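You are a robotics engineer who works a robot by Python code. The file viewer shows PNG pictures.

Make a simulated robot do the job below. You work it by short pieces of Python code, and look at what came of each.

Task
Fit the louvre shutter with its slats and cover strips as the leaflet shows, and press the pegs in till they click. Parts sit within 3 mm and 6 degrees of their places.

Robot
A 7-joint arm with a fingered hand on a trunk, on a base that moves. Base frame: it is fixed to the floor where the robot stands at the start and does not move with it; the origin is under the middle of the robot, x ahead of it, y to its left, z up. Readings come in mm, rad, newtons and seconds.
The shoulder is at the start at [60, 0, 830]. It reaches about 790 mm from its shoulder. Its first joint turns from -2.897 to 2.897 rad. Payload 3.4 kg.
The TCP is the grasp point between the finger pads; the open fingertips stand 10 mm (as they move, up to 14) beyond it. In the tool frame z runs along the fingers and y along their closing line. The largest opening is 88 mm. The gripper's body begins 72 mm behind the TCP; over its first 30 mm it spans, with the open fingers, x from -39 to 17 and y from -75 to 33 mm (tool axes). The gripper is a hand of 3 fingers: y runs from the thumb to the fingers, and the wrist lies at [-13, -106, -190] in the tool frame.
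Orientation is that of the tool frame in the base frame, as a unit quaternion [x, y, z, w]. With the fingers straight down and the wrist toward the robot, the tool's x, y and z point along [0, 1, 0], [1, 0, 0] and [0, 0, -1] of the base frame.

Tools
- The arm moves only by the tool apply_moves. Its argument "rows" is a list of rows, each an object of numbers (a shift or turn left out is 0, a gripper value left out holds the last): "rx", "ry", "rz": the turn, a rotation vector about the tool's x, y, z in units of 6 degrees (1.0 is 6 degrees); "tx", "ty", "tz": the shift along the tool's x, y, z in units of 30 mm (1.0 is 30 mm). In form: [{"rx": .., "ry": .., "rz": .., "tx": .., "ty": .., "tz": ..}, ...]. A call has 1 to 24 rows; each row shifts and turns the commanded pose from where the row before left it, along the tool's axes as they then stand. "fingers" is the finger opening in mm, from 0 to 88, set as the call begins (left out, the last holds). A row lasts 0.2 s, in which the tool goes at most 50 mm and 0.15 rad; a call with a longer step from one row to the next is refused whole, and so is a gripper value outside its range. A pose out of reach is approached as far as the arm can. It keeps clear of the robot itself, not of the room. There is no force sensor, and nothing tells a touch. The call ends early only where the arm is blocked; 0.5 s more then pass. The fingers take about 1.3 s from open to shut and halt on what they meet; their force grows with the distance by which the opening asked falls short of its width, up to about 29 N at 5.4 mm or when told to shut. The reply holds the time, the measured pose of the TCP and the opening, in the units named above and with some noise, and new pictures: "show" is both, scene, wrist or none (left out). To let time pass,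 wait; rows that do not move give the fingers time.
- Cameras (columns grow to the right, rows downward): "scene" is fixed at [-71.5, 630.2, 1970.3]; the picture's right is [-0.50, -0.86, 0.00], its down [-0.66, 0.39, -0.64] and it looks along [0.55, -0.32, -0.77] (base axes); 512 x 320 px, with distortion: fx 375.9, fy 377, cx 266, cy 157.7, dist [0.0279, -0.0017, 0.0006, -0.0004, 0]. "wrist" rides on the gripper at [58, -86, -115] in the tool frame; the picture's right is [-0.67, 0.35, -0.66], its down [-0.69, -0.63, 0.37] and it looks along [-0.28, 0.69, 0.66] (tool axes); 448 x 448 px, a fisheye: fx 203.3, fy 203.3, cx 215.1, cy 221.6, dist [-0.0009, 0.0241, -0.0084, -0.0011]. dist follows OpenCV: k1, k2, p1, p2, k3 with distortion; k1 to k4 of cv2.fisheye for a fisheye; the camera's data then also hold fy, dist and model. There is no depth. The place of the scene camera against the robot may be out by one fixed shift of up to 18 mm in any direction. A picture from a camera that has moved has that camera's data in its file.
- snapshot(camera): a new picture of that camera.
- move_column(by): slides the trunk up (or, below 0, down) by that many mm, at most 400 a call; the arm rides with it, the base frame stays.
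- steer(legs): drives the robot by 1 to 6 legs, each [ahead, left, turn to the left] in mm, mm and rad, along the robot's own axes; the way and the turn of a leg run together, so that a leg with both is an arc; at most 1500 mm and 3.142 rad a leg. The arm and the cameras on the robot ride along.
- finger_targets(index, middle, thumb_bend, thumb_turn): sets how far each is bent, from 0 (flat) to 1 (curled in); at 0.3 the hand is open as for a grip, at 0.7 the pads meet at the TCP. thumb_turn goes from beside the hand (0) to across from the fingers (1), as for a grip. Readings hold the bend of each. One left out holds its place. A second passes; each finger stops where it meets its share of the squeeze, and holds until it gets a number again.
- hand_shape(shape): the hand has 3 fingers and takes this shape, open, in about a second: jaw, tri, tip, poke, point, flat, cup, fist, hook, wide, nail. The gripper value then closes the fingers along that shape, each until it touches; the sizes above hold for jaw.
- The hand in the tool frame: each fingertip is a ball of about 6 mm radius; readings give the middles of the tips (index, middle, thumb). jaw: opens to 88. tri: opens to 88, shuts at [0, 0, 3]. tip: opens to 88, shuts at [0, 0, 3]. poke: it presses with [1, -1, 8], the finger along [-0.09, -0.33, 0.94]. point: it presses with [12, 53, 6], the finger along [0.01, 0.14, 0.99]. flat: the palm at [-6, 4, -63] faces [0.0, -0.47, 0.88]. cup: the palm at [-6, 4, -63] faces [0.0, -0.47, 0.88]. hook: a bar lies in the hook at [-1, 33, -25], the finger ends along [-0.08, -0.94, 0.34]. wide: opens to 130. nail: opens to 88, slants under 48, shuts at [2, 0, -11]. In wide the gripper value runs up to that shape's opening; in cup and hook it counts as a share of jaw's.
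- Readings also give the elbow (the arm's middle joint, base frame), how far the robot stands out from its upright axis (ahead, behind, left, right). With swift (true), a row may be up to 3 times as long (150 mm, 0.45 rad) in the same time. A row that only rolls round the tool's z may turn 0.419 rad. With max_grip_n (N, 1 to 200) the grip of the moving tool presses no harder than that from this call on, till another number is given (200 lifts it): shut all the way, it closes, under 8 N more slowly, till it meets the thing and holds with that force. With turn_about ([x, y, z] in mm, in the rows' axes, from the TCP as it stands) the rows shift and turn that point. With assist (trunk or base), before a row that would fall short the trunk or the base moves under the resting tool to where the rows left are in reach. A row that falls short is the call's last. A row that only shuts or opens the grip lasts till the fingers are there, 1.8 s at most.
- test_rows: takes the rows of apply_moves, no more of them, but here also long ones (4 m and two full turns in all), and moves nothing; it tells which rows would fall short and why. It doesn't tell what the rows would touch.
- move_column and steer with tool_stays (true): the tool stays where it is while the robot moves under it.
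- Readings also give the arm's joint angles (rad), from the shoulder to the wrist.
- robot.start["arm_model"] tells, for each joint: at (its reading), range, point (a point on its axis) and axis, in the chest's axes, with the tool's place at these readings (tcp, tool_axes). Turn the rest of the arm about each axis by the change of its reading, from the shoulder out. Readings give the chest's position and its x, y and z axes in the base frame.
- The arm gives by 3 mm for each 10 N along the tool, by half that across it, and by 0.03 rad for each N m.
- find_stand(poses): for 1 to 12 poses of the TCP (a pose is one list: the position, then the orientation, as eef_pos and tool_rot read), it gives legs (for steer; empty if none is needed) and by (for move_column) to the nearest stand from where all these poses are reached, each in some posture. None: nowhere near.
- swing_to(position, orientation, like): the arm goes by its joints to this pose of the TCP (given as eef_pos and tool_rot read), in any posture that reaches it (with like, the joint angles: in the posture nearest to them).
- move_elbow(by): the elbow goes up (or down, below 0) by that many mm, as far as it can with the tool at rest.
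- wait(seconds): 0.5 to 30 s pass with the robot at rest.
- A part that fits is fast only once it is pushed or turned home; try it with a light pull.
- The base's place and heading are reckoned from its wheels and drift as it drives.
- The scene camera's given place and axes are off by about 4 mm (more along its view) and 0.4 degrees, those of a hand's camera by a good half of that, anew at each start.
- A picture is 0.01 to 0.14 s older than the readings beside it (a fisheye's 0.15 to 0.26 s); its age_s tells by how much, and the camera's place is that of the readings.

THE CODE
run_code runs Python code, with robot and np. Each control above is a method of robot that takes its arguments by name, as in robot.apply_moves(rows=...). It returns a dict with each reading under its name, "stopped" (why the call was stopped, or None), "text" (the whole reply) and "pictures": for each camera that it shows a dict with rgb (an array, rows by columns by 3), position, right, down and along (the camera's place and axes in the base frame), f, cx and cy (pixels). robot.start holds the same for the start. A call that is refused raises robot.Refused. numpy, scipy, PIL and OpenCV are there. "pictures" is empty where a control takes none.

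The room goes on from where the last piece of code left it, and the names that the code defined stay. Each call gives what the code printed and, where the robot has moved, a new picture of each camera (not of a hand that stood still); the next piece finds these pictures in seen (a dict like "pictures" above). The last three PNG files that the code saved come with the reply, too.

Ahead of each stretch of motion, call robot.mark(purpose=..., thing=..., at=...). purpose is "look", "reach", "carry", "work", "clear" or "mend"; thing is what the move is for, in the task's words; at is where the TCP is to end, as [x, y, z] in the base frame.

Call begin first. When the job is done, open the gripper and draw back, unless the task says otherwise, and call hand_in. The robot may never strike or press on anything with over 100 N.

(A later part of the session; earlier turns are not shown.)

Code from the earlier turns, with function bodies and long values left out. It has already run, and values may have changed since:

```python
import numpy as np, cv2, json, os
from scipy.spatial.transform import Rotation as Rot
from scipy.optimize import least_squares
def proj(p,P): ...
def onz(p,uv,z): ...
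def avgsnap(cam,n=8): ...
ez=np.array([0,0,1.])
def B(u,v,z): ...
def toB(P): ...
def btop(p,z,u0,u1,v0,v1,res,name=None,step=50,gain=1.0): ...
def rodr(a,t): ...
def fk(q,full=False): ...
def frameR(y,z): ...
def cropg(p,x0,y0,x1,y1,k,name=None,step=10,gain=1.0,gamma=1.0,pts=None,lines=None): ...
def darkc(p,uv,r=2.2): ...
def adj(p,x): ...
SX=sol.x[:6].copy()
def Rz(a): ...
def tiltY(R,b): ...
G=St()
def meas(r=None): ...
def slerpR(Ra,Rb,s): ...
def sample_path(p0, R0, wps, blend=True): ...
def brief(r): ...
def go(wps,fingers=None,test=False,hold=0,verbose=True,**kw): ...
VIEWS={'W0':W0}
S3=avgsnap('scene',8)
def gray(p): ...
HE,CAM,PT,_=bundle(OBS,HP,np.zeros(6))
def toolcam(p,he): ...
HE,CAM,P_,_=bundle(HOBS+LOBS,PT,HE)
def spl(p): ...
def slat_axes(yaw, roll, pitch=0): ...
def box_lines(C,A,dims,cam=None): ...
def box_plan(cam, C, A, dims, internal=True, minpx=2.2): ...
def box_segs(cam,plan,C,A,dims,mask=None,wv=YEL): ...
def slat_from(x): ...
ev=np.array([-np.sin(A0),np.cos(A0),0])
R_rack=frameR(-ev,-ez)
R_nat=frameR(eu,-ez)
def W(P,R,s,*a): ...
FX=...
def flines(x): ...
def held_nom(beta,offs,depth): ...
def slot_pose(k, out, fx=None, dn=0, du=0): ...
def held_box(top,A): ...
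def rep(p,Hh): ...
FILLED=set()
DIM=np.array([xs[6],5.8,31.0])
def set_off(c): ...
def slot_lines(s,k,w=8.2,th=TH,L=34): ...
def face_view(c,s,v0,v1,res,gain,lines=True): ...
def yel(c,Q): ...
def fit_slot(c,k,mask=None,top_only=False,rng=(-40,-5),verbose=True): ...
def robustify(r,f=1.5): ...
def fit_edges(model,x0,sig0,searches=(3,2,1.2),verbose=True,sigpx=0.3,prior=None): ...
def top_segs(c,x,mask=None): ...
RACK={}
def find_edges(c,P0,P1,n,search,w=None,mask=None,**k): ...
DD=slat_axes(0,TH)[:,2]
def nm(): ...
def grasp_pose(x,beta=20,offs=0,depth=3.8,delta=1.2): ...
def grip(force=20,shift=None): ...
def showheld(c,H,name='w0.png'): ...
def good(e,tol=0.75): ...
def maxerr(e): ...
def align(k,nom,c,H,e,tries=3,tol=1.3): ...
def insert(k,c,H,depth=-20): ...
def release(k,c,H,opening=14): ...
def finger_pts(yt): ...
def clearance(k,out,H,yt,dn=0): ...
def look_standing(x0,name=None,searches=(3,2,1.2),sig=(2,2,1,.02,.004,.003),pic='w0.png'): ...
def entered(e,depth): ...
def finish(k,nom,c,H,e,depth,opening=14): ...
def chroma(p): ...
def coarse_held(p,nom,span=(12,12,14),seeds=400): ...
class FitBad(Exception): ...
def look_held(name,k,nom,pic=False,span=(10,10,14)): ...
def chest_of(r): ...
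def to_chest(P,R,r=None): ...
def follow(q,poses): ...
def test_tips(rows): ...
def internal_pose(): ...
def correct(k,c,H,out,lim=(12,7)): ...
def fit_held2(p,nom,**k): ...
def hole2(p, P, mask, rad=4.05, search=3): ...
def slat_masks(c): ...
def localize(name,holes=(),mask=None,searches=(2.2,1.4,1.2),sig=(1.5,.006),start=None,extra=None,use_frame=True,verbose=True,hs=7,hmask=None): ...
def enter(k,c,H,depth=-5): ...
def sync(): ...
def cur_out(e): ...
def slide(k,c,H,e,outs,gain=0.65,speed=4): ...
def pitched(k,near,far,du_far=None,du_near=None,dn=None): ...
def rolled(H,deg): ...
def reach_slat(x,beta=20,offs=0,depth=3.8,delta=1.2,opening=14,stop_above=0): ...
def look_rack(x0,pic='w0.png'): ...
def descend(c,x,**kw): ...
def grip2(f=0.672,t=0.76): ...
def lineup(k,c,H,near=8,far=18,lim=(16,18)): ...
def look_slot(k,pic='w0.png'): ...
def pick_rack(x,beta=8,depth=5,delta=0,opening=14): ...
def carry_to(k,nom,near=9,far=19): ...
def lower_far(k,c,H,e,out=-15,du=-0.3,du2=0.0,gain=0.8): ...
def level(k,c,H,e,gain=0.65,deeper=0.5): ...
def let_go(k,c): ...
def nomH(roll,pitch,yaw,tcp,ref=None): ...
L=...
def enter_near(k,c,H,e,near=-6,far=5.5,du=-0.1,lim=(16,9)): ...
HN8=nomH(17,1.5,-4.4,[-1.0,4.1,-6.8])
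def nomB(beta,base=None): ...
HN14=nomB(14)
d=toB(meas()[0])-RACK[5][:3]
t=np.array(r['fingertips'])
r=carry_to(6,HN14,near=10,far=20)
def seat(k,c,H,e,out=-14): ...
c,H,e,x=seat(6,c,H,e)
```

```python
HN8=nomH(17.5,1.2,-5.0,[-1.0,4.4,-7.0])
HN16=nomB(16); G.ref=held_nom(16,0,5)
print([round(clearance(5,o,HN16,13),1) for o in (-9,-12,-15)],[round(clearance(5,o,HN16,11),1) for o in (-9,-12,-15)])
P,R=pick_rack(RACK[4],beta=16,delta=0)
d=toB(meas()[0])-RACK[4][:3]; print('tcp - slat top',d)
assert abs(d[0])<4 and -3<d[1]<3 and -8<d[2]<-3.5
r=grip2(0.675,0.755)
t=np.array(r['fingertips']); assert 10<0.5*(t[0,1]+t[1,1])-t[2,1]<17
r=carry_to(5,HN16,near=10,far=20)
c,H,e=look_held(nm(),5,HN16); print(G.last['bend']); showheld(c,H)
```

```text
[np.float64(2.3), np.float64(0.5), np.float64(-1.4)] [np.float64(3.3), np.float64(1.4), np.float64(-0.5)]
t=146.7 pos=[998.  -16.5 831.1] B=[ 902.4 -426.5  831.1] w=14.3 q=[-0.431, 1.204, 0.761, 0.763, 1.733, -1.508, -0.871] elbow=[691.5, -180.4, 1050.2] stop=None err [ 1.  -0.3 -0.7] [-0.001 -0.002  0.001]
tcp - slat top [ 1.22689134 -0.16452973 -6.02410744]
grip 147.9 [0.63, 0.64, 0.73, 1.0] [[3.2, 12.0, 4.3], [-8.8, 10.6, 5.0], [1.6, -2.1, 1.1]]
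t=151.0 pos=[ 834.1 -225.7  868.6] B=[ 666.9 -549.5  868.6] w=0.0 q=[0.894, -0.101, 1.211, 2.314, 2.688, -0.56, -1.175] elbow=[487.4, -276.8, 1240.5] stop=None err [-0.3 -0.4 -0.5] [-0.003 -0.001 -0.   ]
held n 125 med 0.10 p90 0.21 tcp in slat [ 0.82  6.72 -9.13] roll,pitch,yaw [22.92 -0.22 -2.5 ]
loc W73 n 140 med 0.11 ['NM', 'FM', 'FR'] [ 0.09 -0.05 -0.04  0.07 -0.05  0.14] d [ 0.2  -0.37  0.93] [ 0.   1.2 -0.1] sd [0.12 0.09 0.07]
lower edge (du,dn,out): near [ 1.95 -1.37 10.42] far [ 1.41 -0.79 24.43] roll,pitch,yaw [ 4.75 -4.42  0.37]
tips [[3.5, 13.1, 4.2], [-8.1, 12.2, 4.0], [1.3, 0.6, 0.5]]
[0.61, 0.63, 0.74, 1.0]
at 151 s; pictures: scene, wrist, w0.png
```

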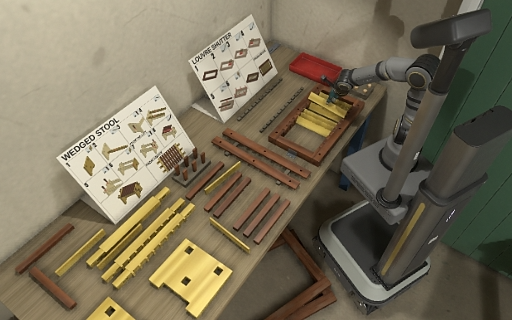

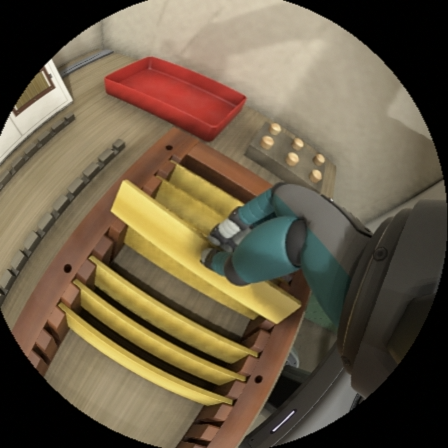

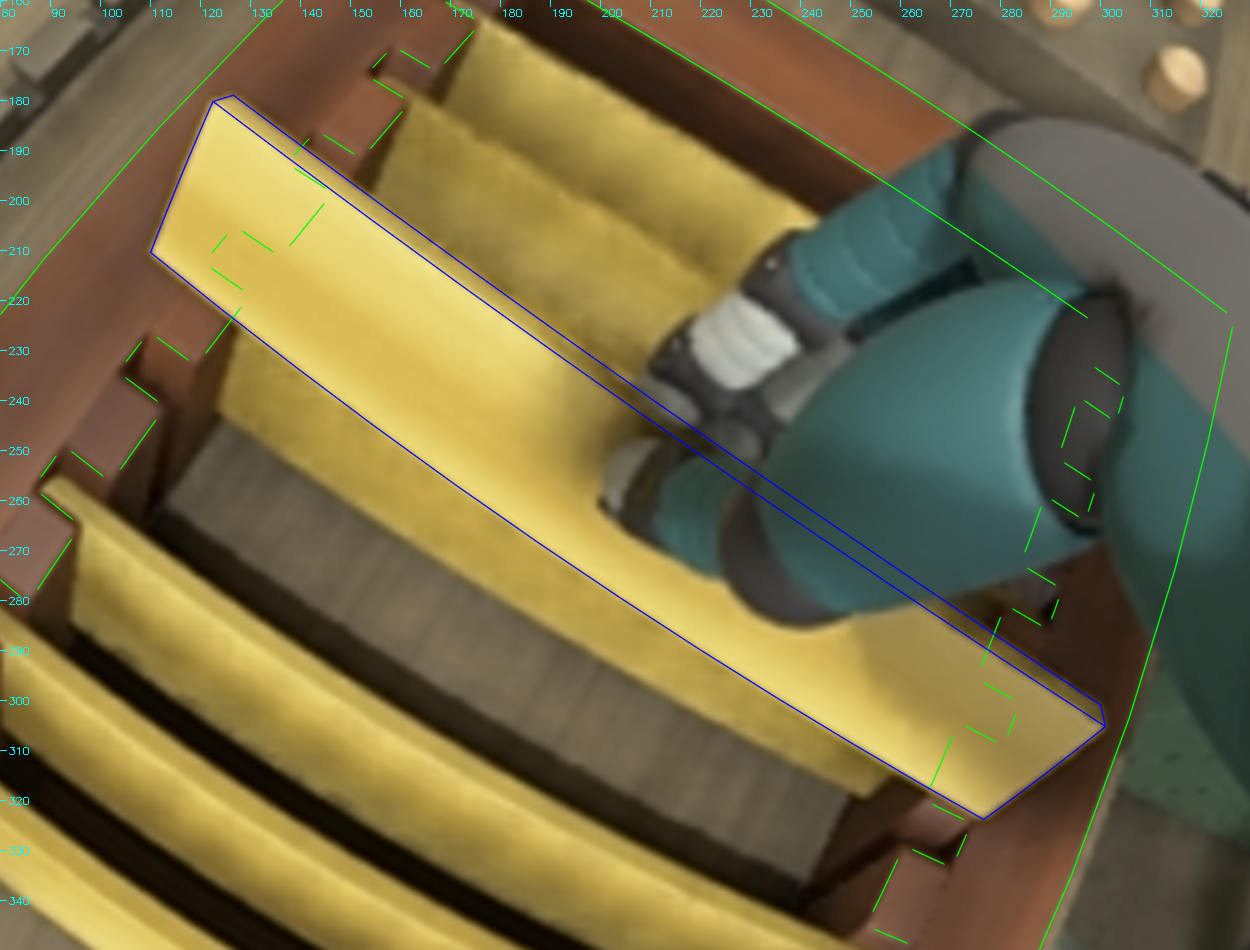

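```python
print([round(clearance(5,o,H,13),1) for o in (-7,-9,-11,-13,-15)])
def let_go(k,c,side=0,opening=14):
    robot.mark(purpose='clear',thing='slat',at=(c['tp2']+16*DD).tolist())
    if side: wp=[(G.cp+1*DD-0.15*side*ev,G.cR,1),(G.cp+5*DD-0.5*side*ev,G.cR,3),(G.cp+16*DD-side*ev,G.cR,6)]
    else: wp=[(G.cp+1*DD,G.cR,1),(G.cp+16*DD,G.cR,7)]
    go(wp,fingers=opening,hold=3,verbose=False)
    c,x=look_slot(k)
    if max(x[:2])<-32.5: FILLED.add(k)
    return c,x
c,H,e=enter_near(5,c,H,e,du=-0.2); showheld(c,H,'w2.png'); print(brief(G.last))
```

```text
[np.float64(5.4), np.float64(4.3), np.float64(3.2), np.float64(2.1), np.float64(1.0)]
held n 122 med 0.10 p90 0.20 tcp in slat [ 0.54  6.98 -9.19] roll,pitch,yaw [23.47 -0.58 -3.68]
loc W74 n 147 med 0.11 ['NM', 'FM', 'FR'] [ 0.14 -0.07 -0.1   0.09  0.05  0.04] d [-0.16  0.27  0.83] [ 0.3 -0.1 -1.3] sd [0.1  0.08 0.07]
lower edge (du,dn,out): near [ 0.67  1.39 -7.09] far [ 0.11 -1.99  6.65] roll,pitch,yaw [ 0.79 -4.35 -1.04]
tips [[3.5, 13.1, 4.2], [-8.1, 12.2, 4.0], [1.2, 0.5, -1.0]]
t=153.2 pos=[ 829.2 -214.6  856. ] B=[ 667.  -537.4  856. ] w=0.0 q=[0.833, 0.03, 1.281, 2.328, 2.318, -0.667, -0.799] elbow=[505.1, -295.5, 1240.6] stop=None
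at 153 s; pictures: scene, wrist, w2.png
```

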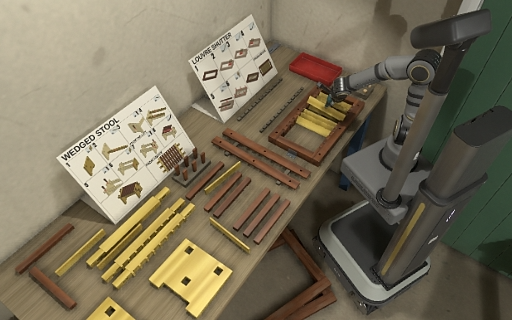

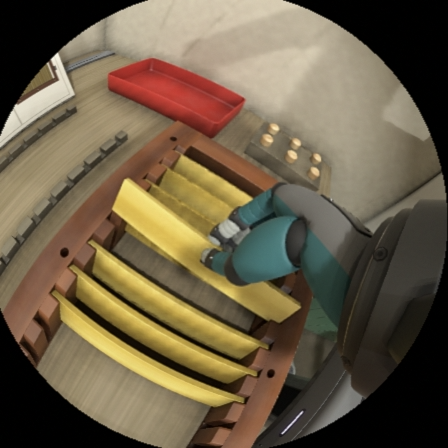

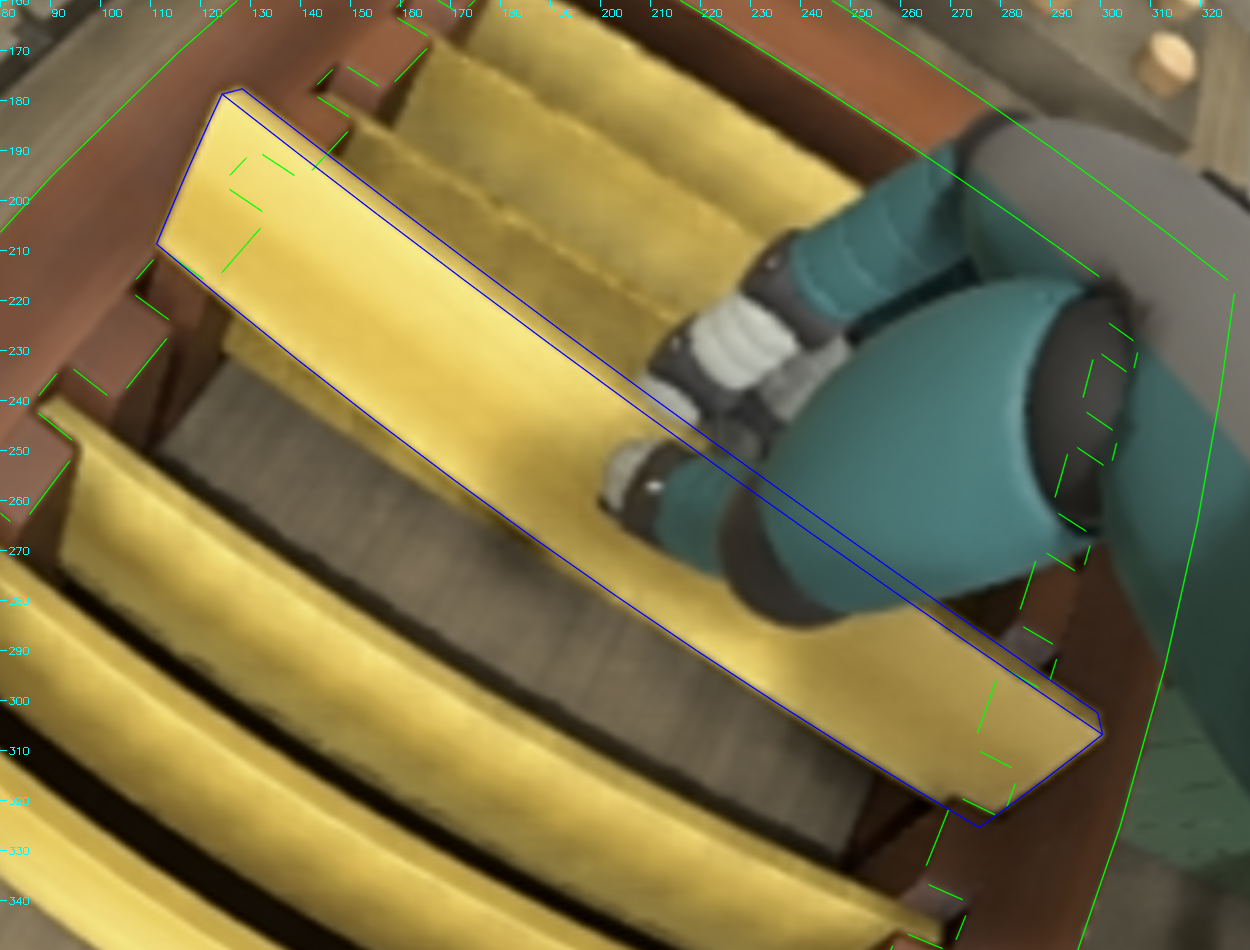

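```python
DN=0.5
c,H,e=lower_far(5,c,H,e,out=-13,du=-0.3,du2=-0.2,gain=0.85); showheld(c,H,'w1.png'); o=e[0]
if max(o['near'][2],o['far'][2])<-9 and abs(o['near'][2]-o['far'][2])<6.6: c,x=let_go(5,c,side=3); print(FILLED)
```

```text
held n 113 med 0.09 p90 0.20 tcp in slat [ 0.22  6.93 -9.56] roll,pitch,yaw [24.53  2.51 -3.26]
loc W75 n 144 med 0.15 ['NM', 'FM', 'FR'] [ 0.14 -0.16 -0.17  0.1   0.13  0.09] d [ 0.05 -0.32  0.32] [ 0.4  2.3 -1.4] sd [0.09 0.07 0.06]
lower edge (du,dn,out): near [-0.49  1.14 -8.56] far [ -0.78  -0.06 -18.62] roll,pitch,yaw [ 1.12  3.18 -0.41]
tips [[3.5, 13.1, 4.2], [-8.1, 12.2, 4.0], [1.2, 0.5, -1.0]]
at 155 s; pictures: scene, wrist, w1.png
```

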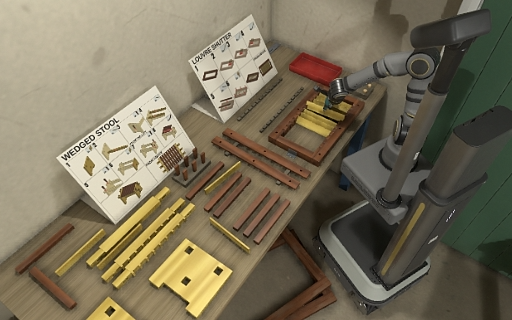

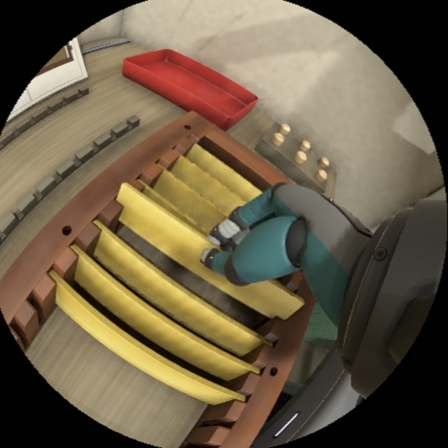

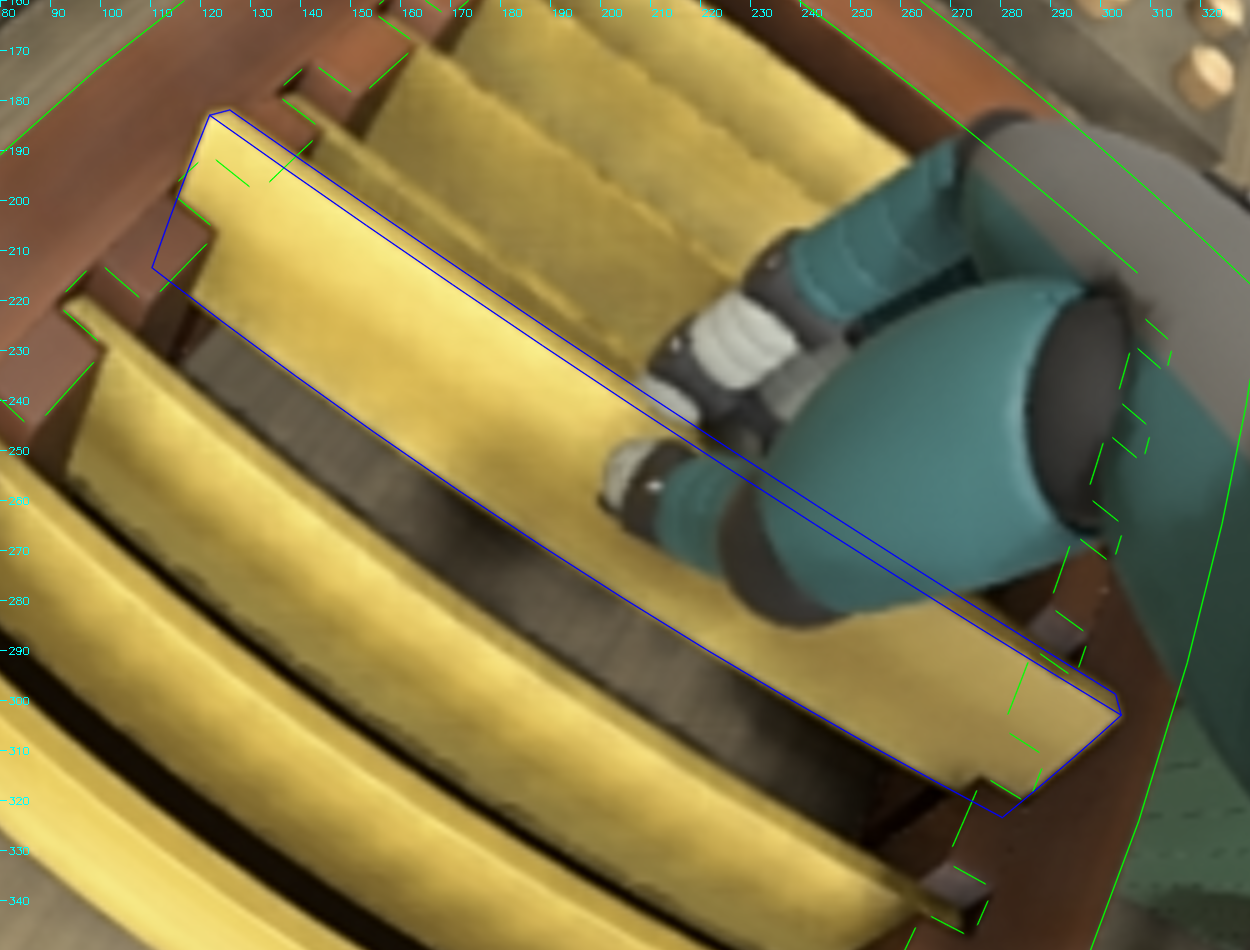

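```python
def ease(k,c,H,e,du=0.6,gain=0.65):
    sync(); set_off(c); t0,A0_=slot_pose(k,0); pit=e[1][1]; s=np.sign(pit)
    P1=c['tp2']+s*du*A0_[:,0]; R=rodr(A0_[:,1],-np.radians(pit*gain))@c['tR2']
    go([W(P1,c['tR2'],1.0),W(P1,R,1.5,0.018)],hold=3,verbose=False)
    return look_held(nm(),k,H)
c,H,e=ease(5,c,H,e); showheld(c,H,'w1.png'); o=e[0]
if max(o['near'][2],o['far'][2])<-9 and abs(o['near'][2]-o['far'][2])<6.6: c,x=let_go(5,c,side=3); print(FILLED)
```

```text
held n 113 med 0.10 p90 0.20 tcp in slat [ 0.06  7.02 -9.28] roll,pitch,yaw [24.24  0.3  -4.  ]
loc W76 n 141 med 0.19 ['NM', 'FM', 'FR'] [ 0.16 -0.17 -0.16  0.11  0.12  0.09] d [ 0.49 -0.32 -0.34] [ 0.3  0.9 -0.3] sd [0.09 0.07 0.06]
lower edge (du,dn,out): near [  1.4    1.71 -15.63] far [  1.34  -0.88 -11.9 ] roll,pitch,yaw [ 0.88 -1.18 -0.81]
tips [[3.5, 13.1, 4.2], [-8.1, 12.2, 4.0], [1.2, 0.5, -1.0]]
loc W77 n 132 med 0.15 ['NM', 'FM', 'FR'] [ 0.12 -0.14 -0.08  0.12  0.09  0.15] d [-0.22  0.09 -0.32] [ 2.  -1.  -0.3] sd [0.11 0.08 0.07]
slot 5 n 60 med 0.12 out near -34.4 far -34.4 dn -0.01
{1, 2, 3, 4, 5, 6, 7, 8}
at 158 s; pictures: scene, wrist, w1.png, w0.png
```

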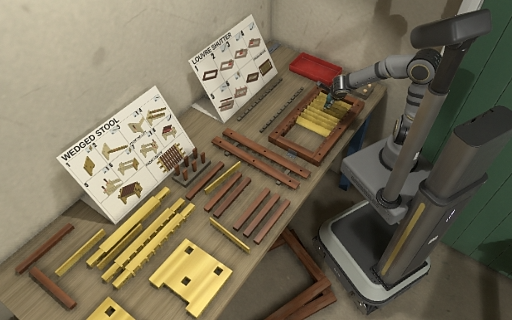

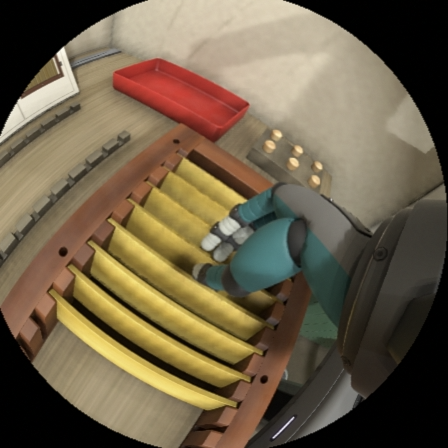

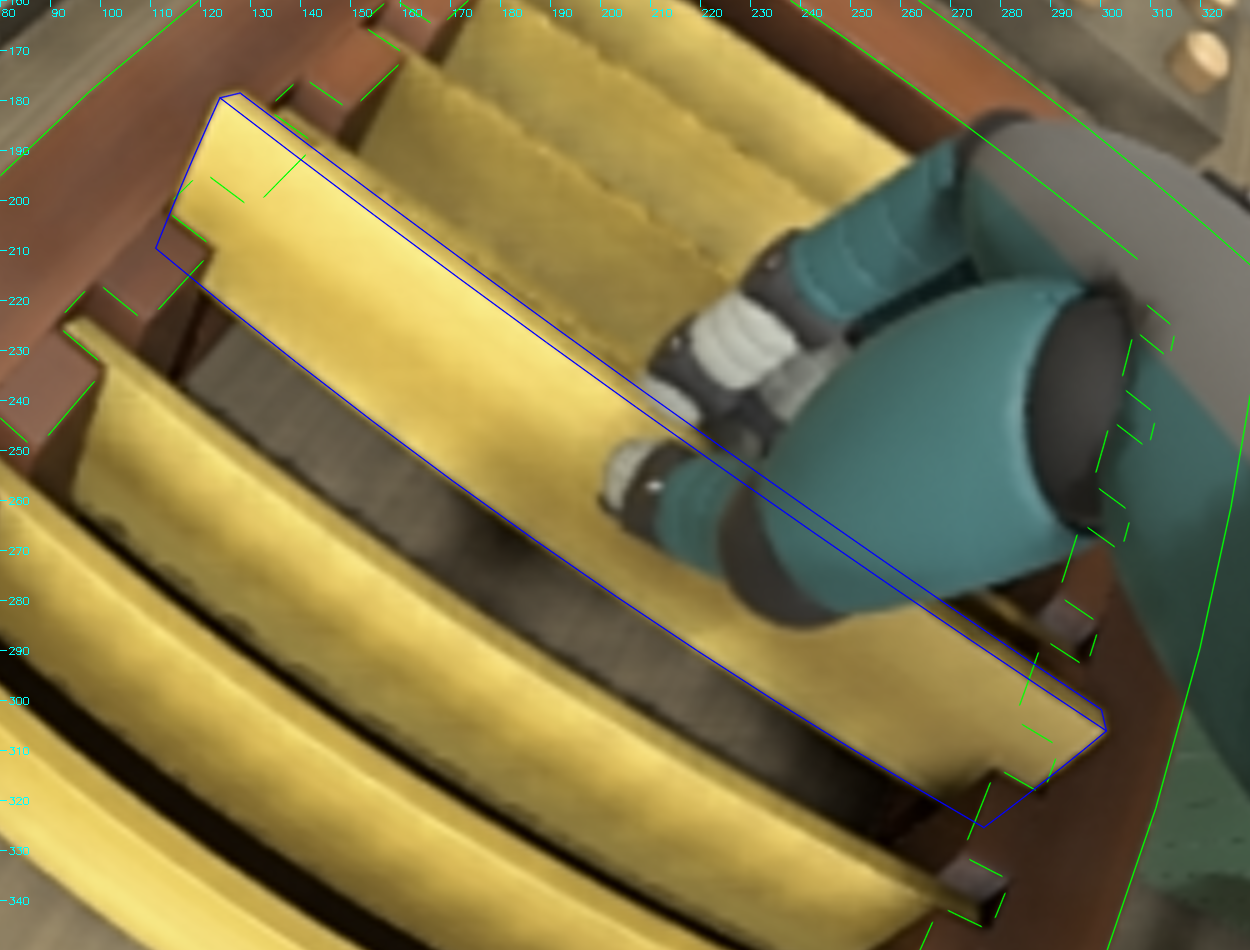

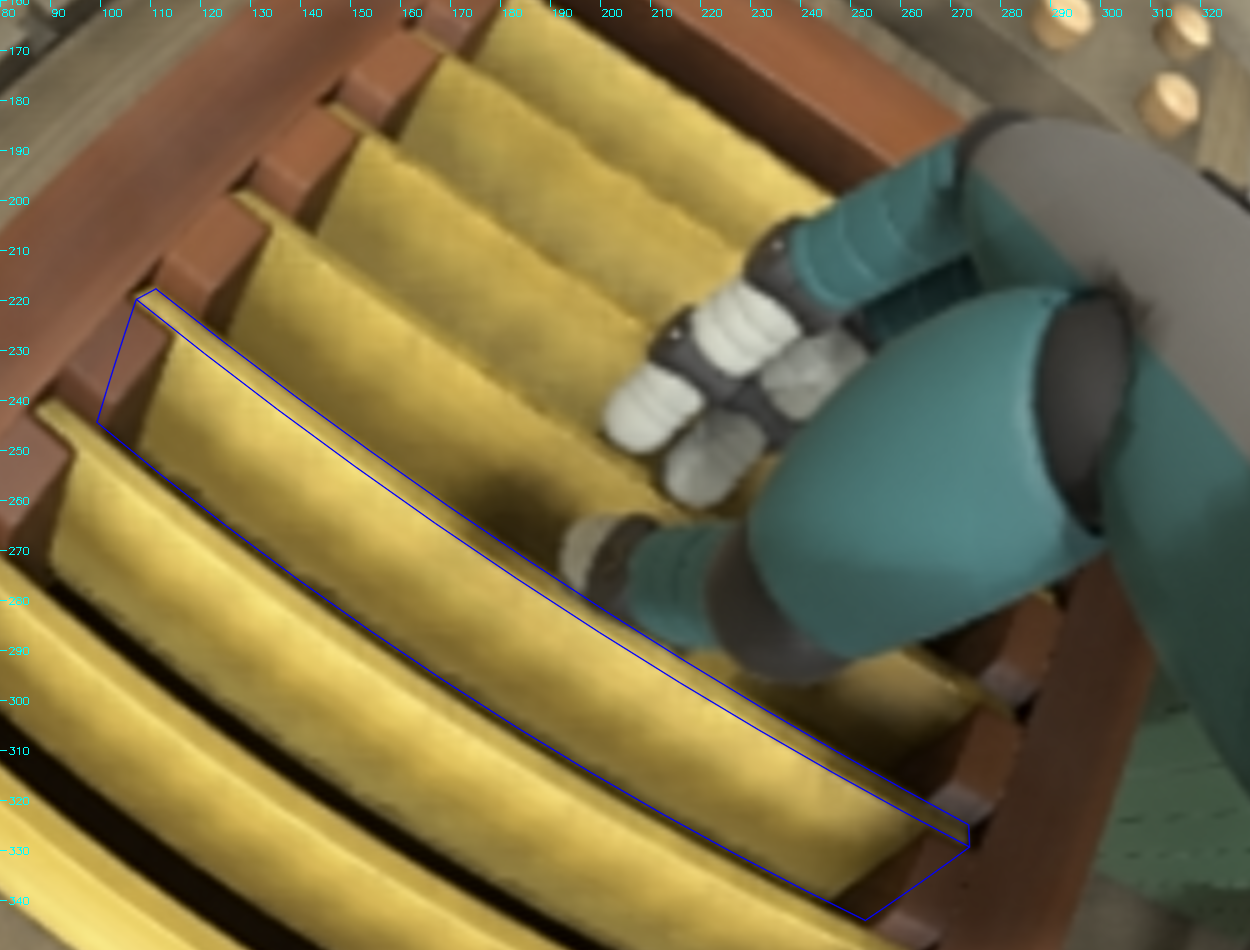

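```python
S3=avgsnap('scene',24); S3.pop('all'); S3.pop('last'); print(S3['position'],S['position'],SX)
Sa=adj(S3,SX)
L=flines(FX)
cropg(Sa,180,70,380,200,6.2,'s0.png',lines=L,pts=[PT[k] for k in PT if k[0] in 'NFs' and len(k)<=3])
print([k for k in PT])
btop(Sa,818,480,1100,-300,700,0.8,'s1.png')
```

```text
Traceback (most recent call last):
  File "code115", line 1, in <module>
    S3=avgsnap('scene',24); S3.pop('all'); S3.pop('last'); print(S3['position'],S['position'],SX)
                                                                                ^
NameError: name 'S' is not defined
at 158 s; pictures: none, as the robot has not moved
```

```python
S7=S3; Sa=adj(S7,SX); gray(Sa); spl(Sa)
print({k:toB(PT[k]).round(1).tolist() for k in PT if len(k)<=3})
cropg(Sa,180,70,380,200,6.2,'s0.png',lines=flines(FX),pts=[PT[k] for k in PT if k[0] in 'NFs' and len(k)<=3])
btop(Sa,818,480,1100,-300,700,0.8,'s1.png');
```

```text
{'FL': [769.2, -308.6, 835.6], 'FM': [769.1, -478.6, 835.6], 'NL': [565.0, -308.9, 835.6], 'NM': [564.8, -478.7, 835.6], 'NR': [564.5, -648.9, 835.6], 's1f': [935.7, -143.2, 821.6], 's1m': [765.0, -142.4, 821.6], 's1n': [594.7, -141.1, 821.6], 's2f': [927.1, -206.3, 821.6], 's2m': [757.0, -206.5, 821.6], 's2n': [586.9, -207.2, 821.6], 'Ld2': [1130.4, -365.7, 1029.0], 'Ld3': [1130.7, -467.0, 1028.9], 'Ld4': [1131.2, -568.1, 1028.8], 'Ld5': [1063.6, -267.7, 915.4], 'Ld6': [1064.4, -367.3, 915.2], 'Lf4': [1103.5, -598.6, 982.0], 'Lx2': [1061.7, -333.4, 910.5], 'Lt1': [1143.2, -379.4, 1052.0], 'Lt2': [1143.8, -447.3, 1052.4], 'Lt3': [1144.8, -499.5, 1052.6], 'FR': [769.2, -648.9, 835.6]}
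at 158 s; pictures: s0.png, s1.png
```

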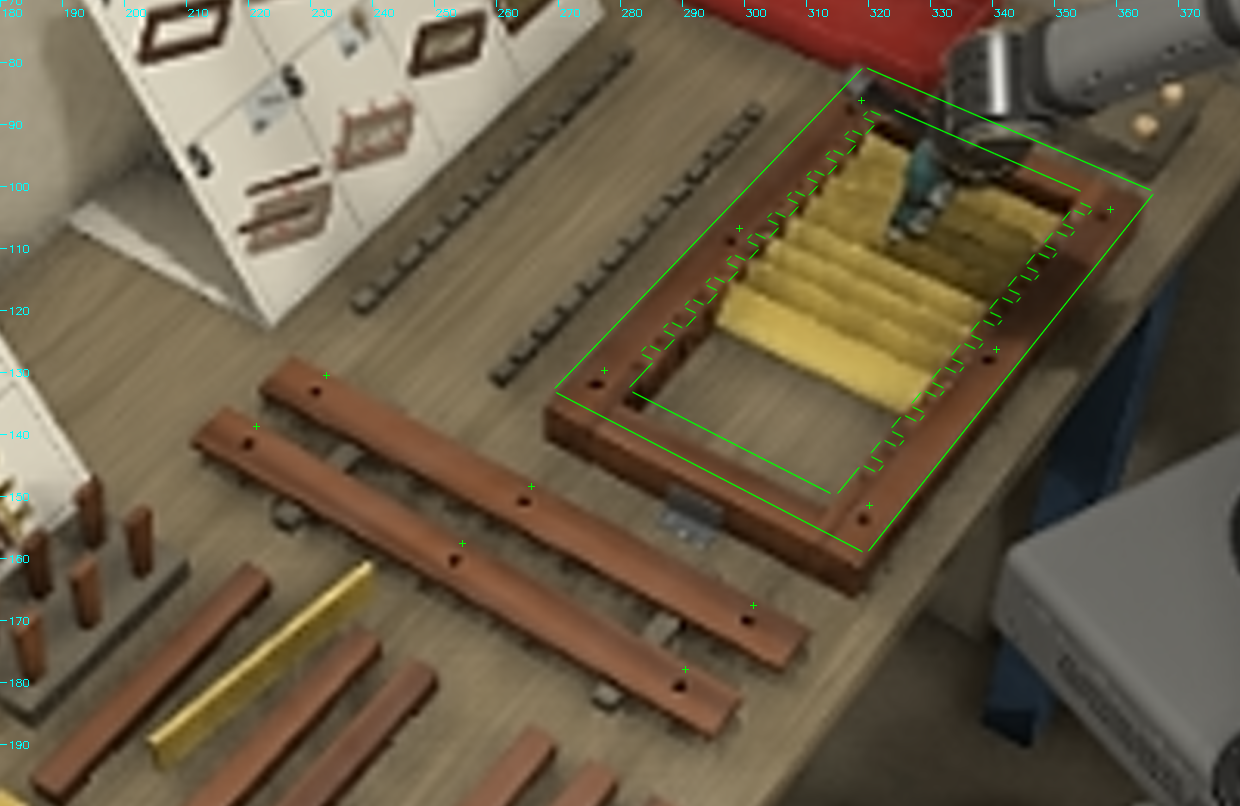

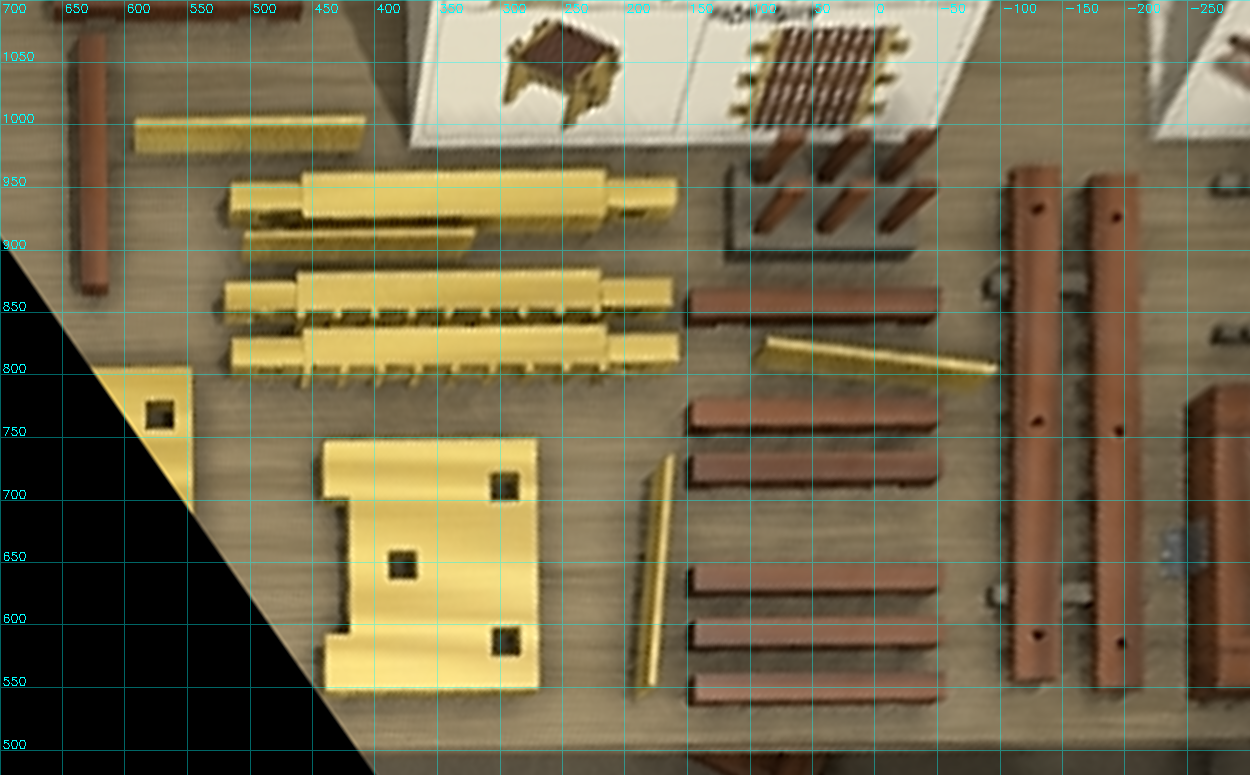

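```python
hk=['FL','FM','NL','NM','s1n','s1m','s1f','s2n','s2m','s2f']
uv0={k:darkc(S7,proj(Sa,PT[k])[0]+[-1.3,2.3]) for k in hk}
def scam(x,S=S7):
    q=adj(S,SX); q=adj(q,x[3:9]); Rm=Rz(x[2]); o=B(700,-350,0)
    q['position']=o+Rm@(q['position']-o)+B(x[0],x[1],0)
    for k in('right','down','along'): q[k]=Rm@q[k]
    return q
def res(x):
    q=scam(x); return np.r_[np.concatenate([(proj(q,PT[k])[0]-uv0[k])/(0.15 if k[0]!='s' else 0.25) for k in hk]),x[:2]/15,x[2]/0.01,x[3:6]/3,x[6:9]/0.002]
s=least_squares(res,np.zeros(9),x_scale=[1,1,.001,1,1,1,.001,.001,.001]); SC=s.x; print(SC.round(4)); Sb=scam(SC)
for k in hk: print(k,(proj(Sb,PT[k])[0]-uv0[k]).round(2),toB(onz(Sb,uv0[k],PT[k][2])[0]).round(1))
STR={'A':[816,-8,832.5,np.radians(83)],'B':[646,166,832.5,np.radians(-5.3)],'C':[913,404,832.5,np.radians(90)],'D':[1003,492,832.5,np.radians(90)]}
L=[]
for k,x0 in STR.items(): L+=box_lines(*slat_from(np.r_[x0,0,0,DIM]),Sb)
cropg(Sb,40,140,270,290,5.4,'s0.png',lines=L);
```

```text
[  1.8378 -11.9043  -0.0097   0.2672  -0.4008   0.2004  -0.0001  -0.0005  -0.0005]
FL [-0.04  0.1 ] [ 769.4 -309.2  835.6]
FM [-0.02 -0.09] [ 768.7 -478.1  835.6]
NL [-0.09 -0.11] [ 564.4 -308.6  835.6]
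NM [0.07 0.09] [ 565.3 -479.   835.6]
s1n [ 0.09 -0.02] [ 595.  -140.8  821.6]
s1m [ 0.13 -0.11] [ 765.  -141.7  821.6]
s1f [-0.09 -0.06] [ 935.2 -143.2  821.6]
s2n [0.04 0.15] [ 587.4 -207.8  821.6]
s2m [-0.12  0.12] [ 757.  -207.3  821.6]
s2f [ 0.18 -0.08] [ 927.4 -205.5  821.6]
at 158 s; pictures: s0.png
```

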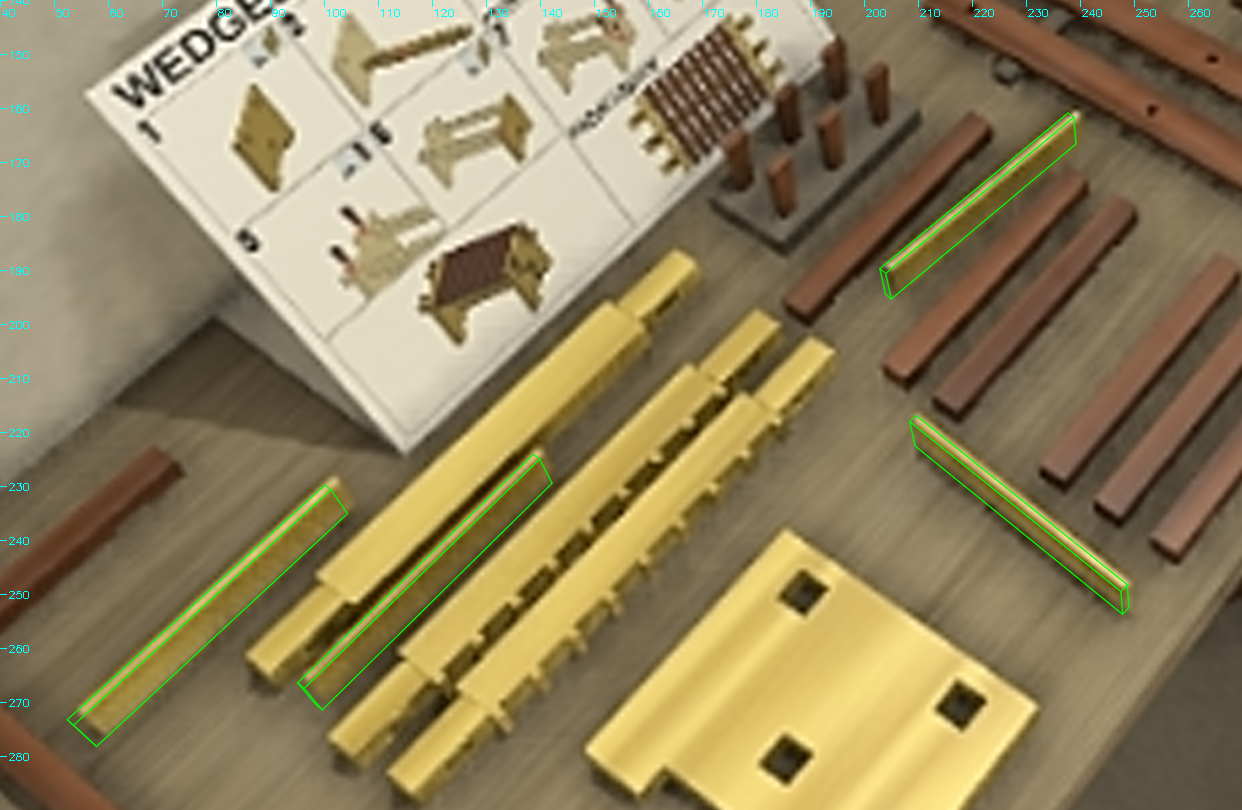

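```python
Z0=np.zeros((448,448),np.uint8); Sb.pop('spl',None); spl(Sb)
STR['C'][1]=401; STR['D'][1]=485; STR['A'][1]=-10
L=[]
for k,x0 in STR.items():
    f=lambda x:slat_from(np.r_[x,0,0,DIM]); pl=box_plan(Sb,*f(x0),internal=False)
    x,sd=fit_edges(lambda x:box_segs(Sb,pl,*f(x),mask=Z0,wv=None),x0,(3,5,0.3,.03),searches=(1.5,1,1)); STR[k]=x; print(k,np.degrees(x[3]))
    L+=box_lines(*f(x),Sb)
cropg(Sb,40,140,270,290,5.4,'s0.png',lines=L);
print(chest_of(G.last), brief(G.last)); print(R_nat,R_rack)
```

```text
n 31 med|r| 0.10 x [814.063 -10.431 832.49    1.447] sd [0.324 1.022 0.299 0.005]
A 82.90131733356708
n 34 med|r| 0.10 x [649.737 163.488 832.51   -0.093] sd [1.526 0.276 0.3   0.004]
B -5.326272629769037
n 41 med|r| 0.09 x [914.418 399.324 832.511   1.574] sd [0.269 0.657 0.299 0.004]
C 90.19341136621208
n 43 med|r| 0.00 x [1003.604  485.126  832.509    1.572] sd [0.28  0.623 0.299 0.004]
D 90.04842829614674
(array([ 412.8, -306.5,  979.7]), array([[ 1.    ,  0.0062, -0.0005],
       [-0.0062,  1.    ,  0.0007],
       [ 0.0005, -0.0007,  1.    ]])) t=158.3 pos=[ 830.8 -218.1  860.1] B=[ 667.  -541.2  860.1] w=13.5 q=[0.841, 0.042, 1.279, 2.309, 2.327, -0.684, -0.867] elbow=[510.6, -300.8, 1240.0] stop=None
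[[-0.41229423  0.91105075 -0.        ]
 [ 0.91105075  0.41229423 -0.        ]
 [ 0.          0.         -1.        ]] [[ 0.91105075  0.41229423 -0.        ]
 [ 0.41229423 -0.91105075 -0.        ]
 [-0.          0.         -1.        ]]
at 158 s; pictures: s0.png
```

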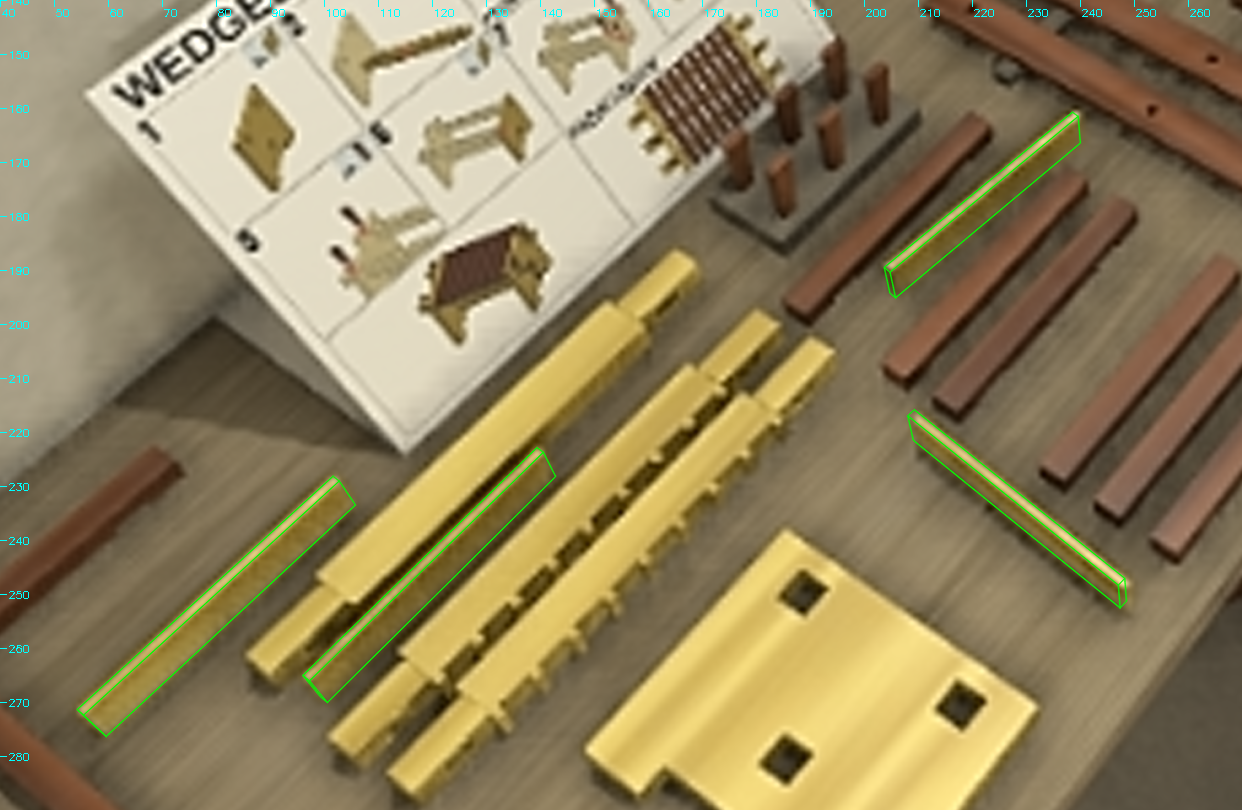

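```python
def grasp2(x,beta=10,roll=16,offs=0,flip=False,depth=7.0,lat=3.0):
    # TCP pose for a slat standing at x; roll = hand leaning over the thumb side; lat = slat's plane this far toward the fingers
    A=slat_axes(x[3]+(np.pi if flip else 0),0); top=B(*x[:3])
    R=rodr(A[:,0],-np.radians(roll))@tiltY(frameR(-A[:,1],-ez),beta)
    return top+offs*A[:,0]-depth*ez+lat*A[:,1],R
def inhand(x,P,R,flip=False):
    A=slat_axes(x[3]+(np.pi if flip else 0),0); return R.T@(B(*x[:3])-P),R.T@A
P,R=grasp2(STR['A'],16,17); Hh=inhand(STR['A'],P,R); ref=held_nom(16,0,5)
print(np.degrees(ref[1].T@Rot.from_matrix(Hh[1]@ref[1].T).as_rotvec()),Hh[1].T@-Hh[0])
c0,Rc=chest_of(G.last); sh=c0+Rc@np.array([60.5,0,0]); print('shoulder',toB(sh))
def wr(P,R): return P+R@np.array([-12.7,-105.9,-189.8])
for b in (8,16,22,28):
  print('A',b,[ (t,round(np.linalg.norm(wr(*grasp2(STR['A'],b,t))-sh))) for t in (14,18,22,26,30)])
for b in (8,0,-10,-20,-30):
  print('B',b,[ (t,round(np.linalg.norm(wr(*grasp2(STR['B'],b,t,flip=True))-sh))) for t in (14,18,22,26,30,36)])
print('rack6 b8',np.linalg.norm(wr(*grasp_pose(RACK[6],8,0,5,0))-sh),np.linalg.norm(wr(*grasp_pose(RACK[4],8,0,5,0))-sh))
```

```text
[17.  0. -0.] [ 0.  3. -7.]
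shoulder [ 304.67748505 -474.71764988  979.73025   ]
A 8 [(14, 569), (18, 563), (22, 559), (26, 555), (30, 552)]
A 16 [(14, 548), (18, 543), (22, 538), (26, 535), (30, 532)]
A 22 [(14, 534), (18, 529), (22, 525), (26, 522), (30, 519)]
A 28 [(14, 521), (18, 517), (22, 513), (26, 510), (30, 508)]
B 8 [(14, 610), (18, 601), (22, 593), (26, 586), (30, 580), (36, 574)]
B 0 [(14, 595), (18, 586), (22, 578), (26, 570), (30, 564), (36, 557)]
B -10 [(14, 580), (18, 570), (22, 562), (26, 554), (30, 548), (36, 541)]
B -20 [(14, 567), (18, 558), (22, 550), (26, 542), (30, 536), (36, 530)]
B -30 [(14, 558), (18, 549), (22, 542), (26, 536), (30, 530), (36, 525)]
rack6 b8 567.5432737021454 579.591675516911
at 158 s; pictures: none, as the robot has not moved
```

```python
ct=toolcam(VIEWS['W73'],HE); L=[]
cols=[(255,0,0),(0,255,0),(0,0,255),(255,255,0)]
for (b,t,o),col in zip(((-10,22,0),(-16,22,0),(0,22,20),(-6,22,15)),cols):
    P,R=grasp2(STR['B'],b,t,o,flip=True); Hh=inhand(STR['B'],P,R,True); print(b,t,o,round(np.linalg.norm(wr(P,R)-sh)))
    L+=[(l,col) for l in box_lines(*held_box(*Hh),ct)]
cropg(ct,60,100,340,380,4,'w1.png',lines=L)
q0=np.array(G.last['joint angles']); p0,R0=G.cp,G.cR
P,R=grasp2(STR['A'],16,17)
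wp=[(p0+B(10,30,30),slerpR(R0,R,0.06),30),(P+B(-15,-50,55),R,45),(P+25*ez,R,25),(P,R,12)]
ps=sample_path(p0,R0,wp)
for q_,e_ in follow(q0,ps): print(q_.round(2),round(e_,2),toB(c0+Rc@fk(q_,True)[2][3]).round(0))
go(wp,test=True);
```

```text
-10 22 0 562
-16 22 0 554
0 22 20 568
-6 22 15 560
[ 0.84 -0.12  1.3   2.29  2.56 -0.65 -1.07] 0.0 [ 330. -444. 1240.]
[ 0.78 -0.16  1.33  2.27  2.58 -0.65 -1.08] 0.0 [ 324. -432. 1238.]
[ 0.89 -0.15  1.56  2.25  2.47 -0.64 -0.98] 0.0 [ 329. -430. 1238.]
[ 1.04 -0.21  1.81  2.21  2.46 -0.6  -0.97] 0.0 [ 332. -411. 1233.]
[ 1.09 -0.3   1.93  2.16  2.5  -0.55 -1.02] 0.0 [ 333. -385. 1225.]
[ 1.13 -0.39  2.03  2.09  2.53 -0.51 -1.05] 0.0 [ 335. -363. 1216.]
[ 1.17 -0.46  2.11  2.01  2.54 -0.48 -1.1 ] 0.0 [ 338. -343. 1205.]
[ 1.21 -0.54  2.19  1.91  2.54 -0.45 -1.15] 0.0 [ 343. -326. 1193.]
[ 1.26 -0.61  2.26  1.8   2.54 -0.43 -1.2 ] 0.0 [ 351. -311. 1181.]
[ 1.31 -0.68  2.34  1.68  2.54 -0.41 -1.27] 0.02 [ 361. -299. 1167.]
[ 1.38 -0.76  2.42  1.53  2.54 -0.4  -1.36] 0.0 [ 374. -289. 1152.]
[ 1.46 -0.83  2.51  1.37  2.54 -0.4  -1.46] 0.0 [ 391. -281. 1135.]
[ 1.52 -0.92  2.57  1.21  2.57 -0.43 -1.52] 0.0 [ 405. -273. 1115.]
[ 1.54 -1.03  2.57  1.06  2.65 -0.48 -1.57] 0.0 [ 414. -263. 1090.]
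[ 1.57 -1.13  2.57  0.9   2.72 -0.53 -1.61] 0.0 [ 425. -257. 1065.]
[ 1.56 -1.15  2.56  0.91  2.72 -0.51 -1.59] 0.0 [ 425. -255. 1059.]
[ 1.56 -1.18  2.55  0.9   2.72 -0.5  -1.56] 0.0 [ 425. -253. 1053.]
17 every row is in reach
fingertips at the last pose, as now bent (base frame): [[756.0, 335.0, 827.0], [760.0, 323.0, 823.0], [733.0, 323.0, 820.0]]
at 158 s; pictures: scene, wrist, w1.png
```

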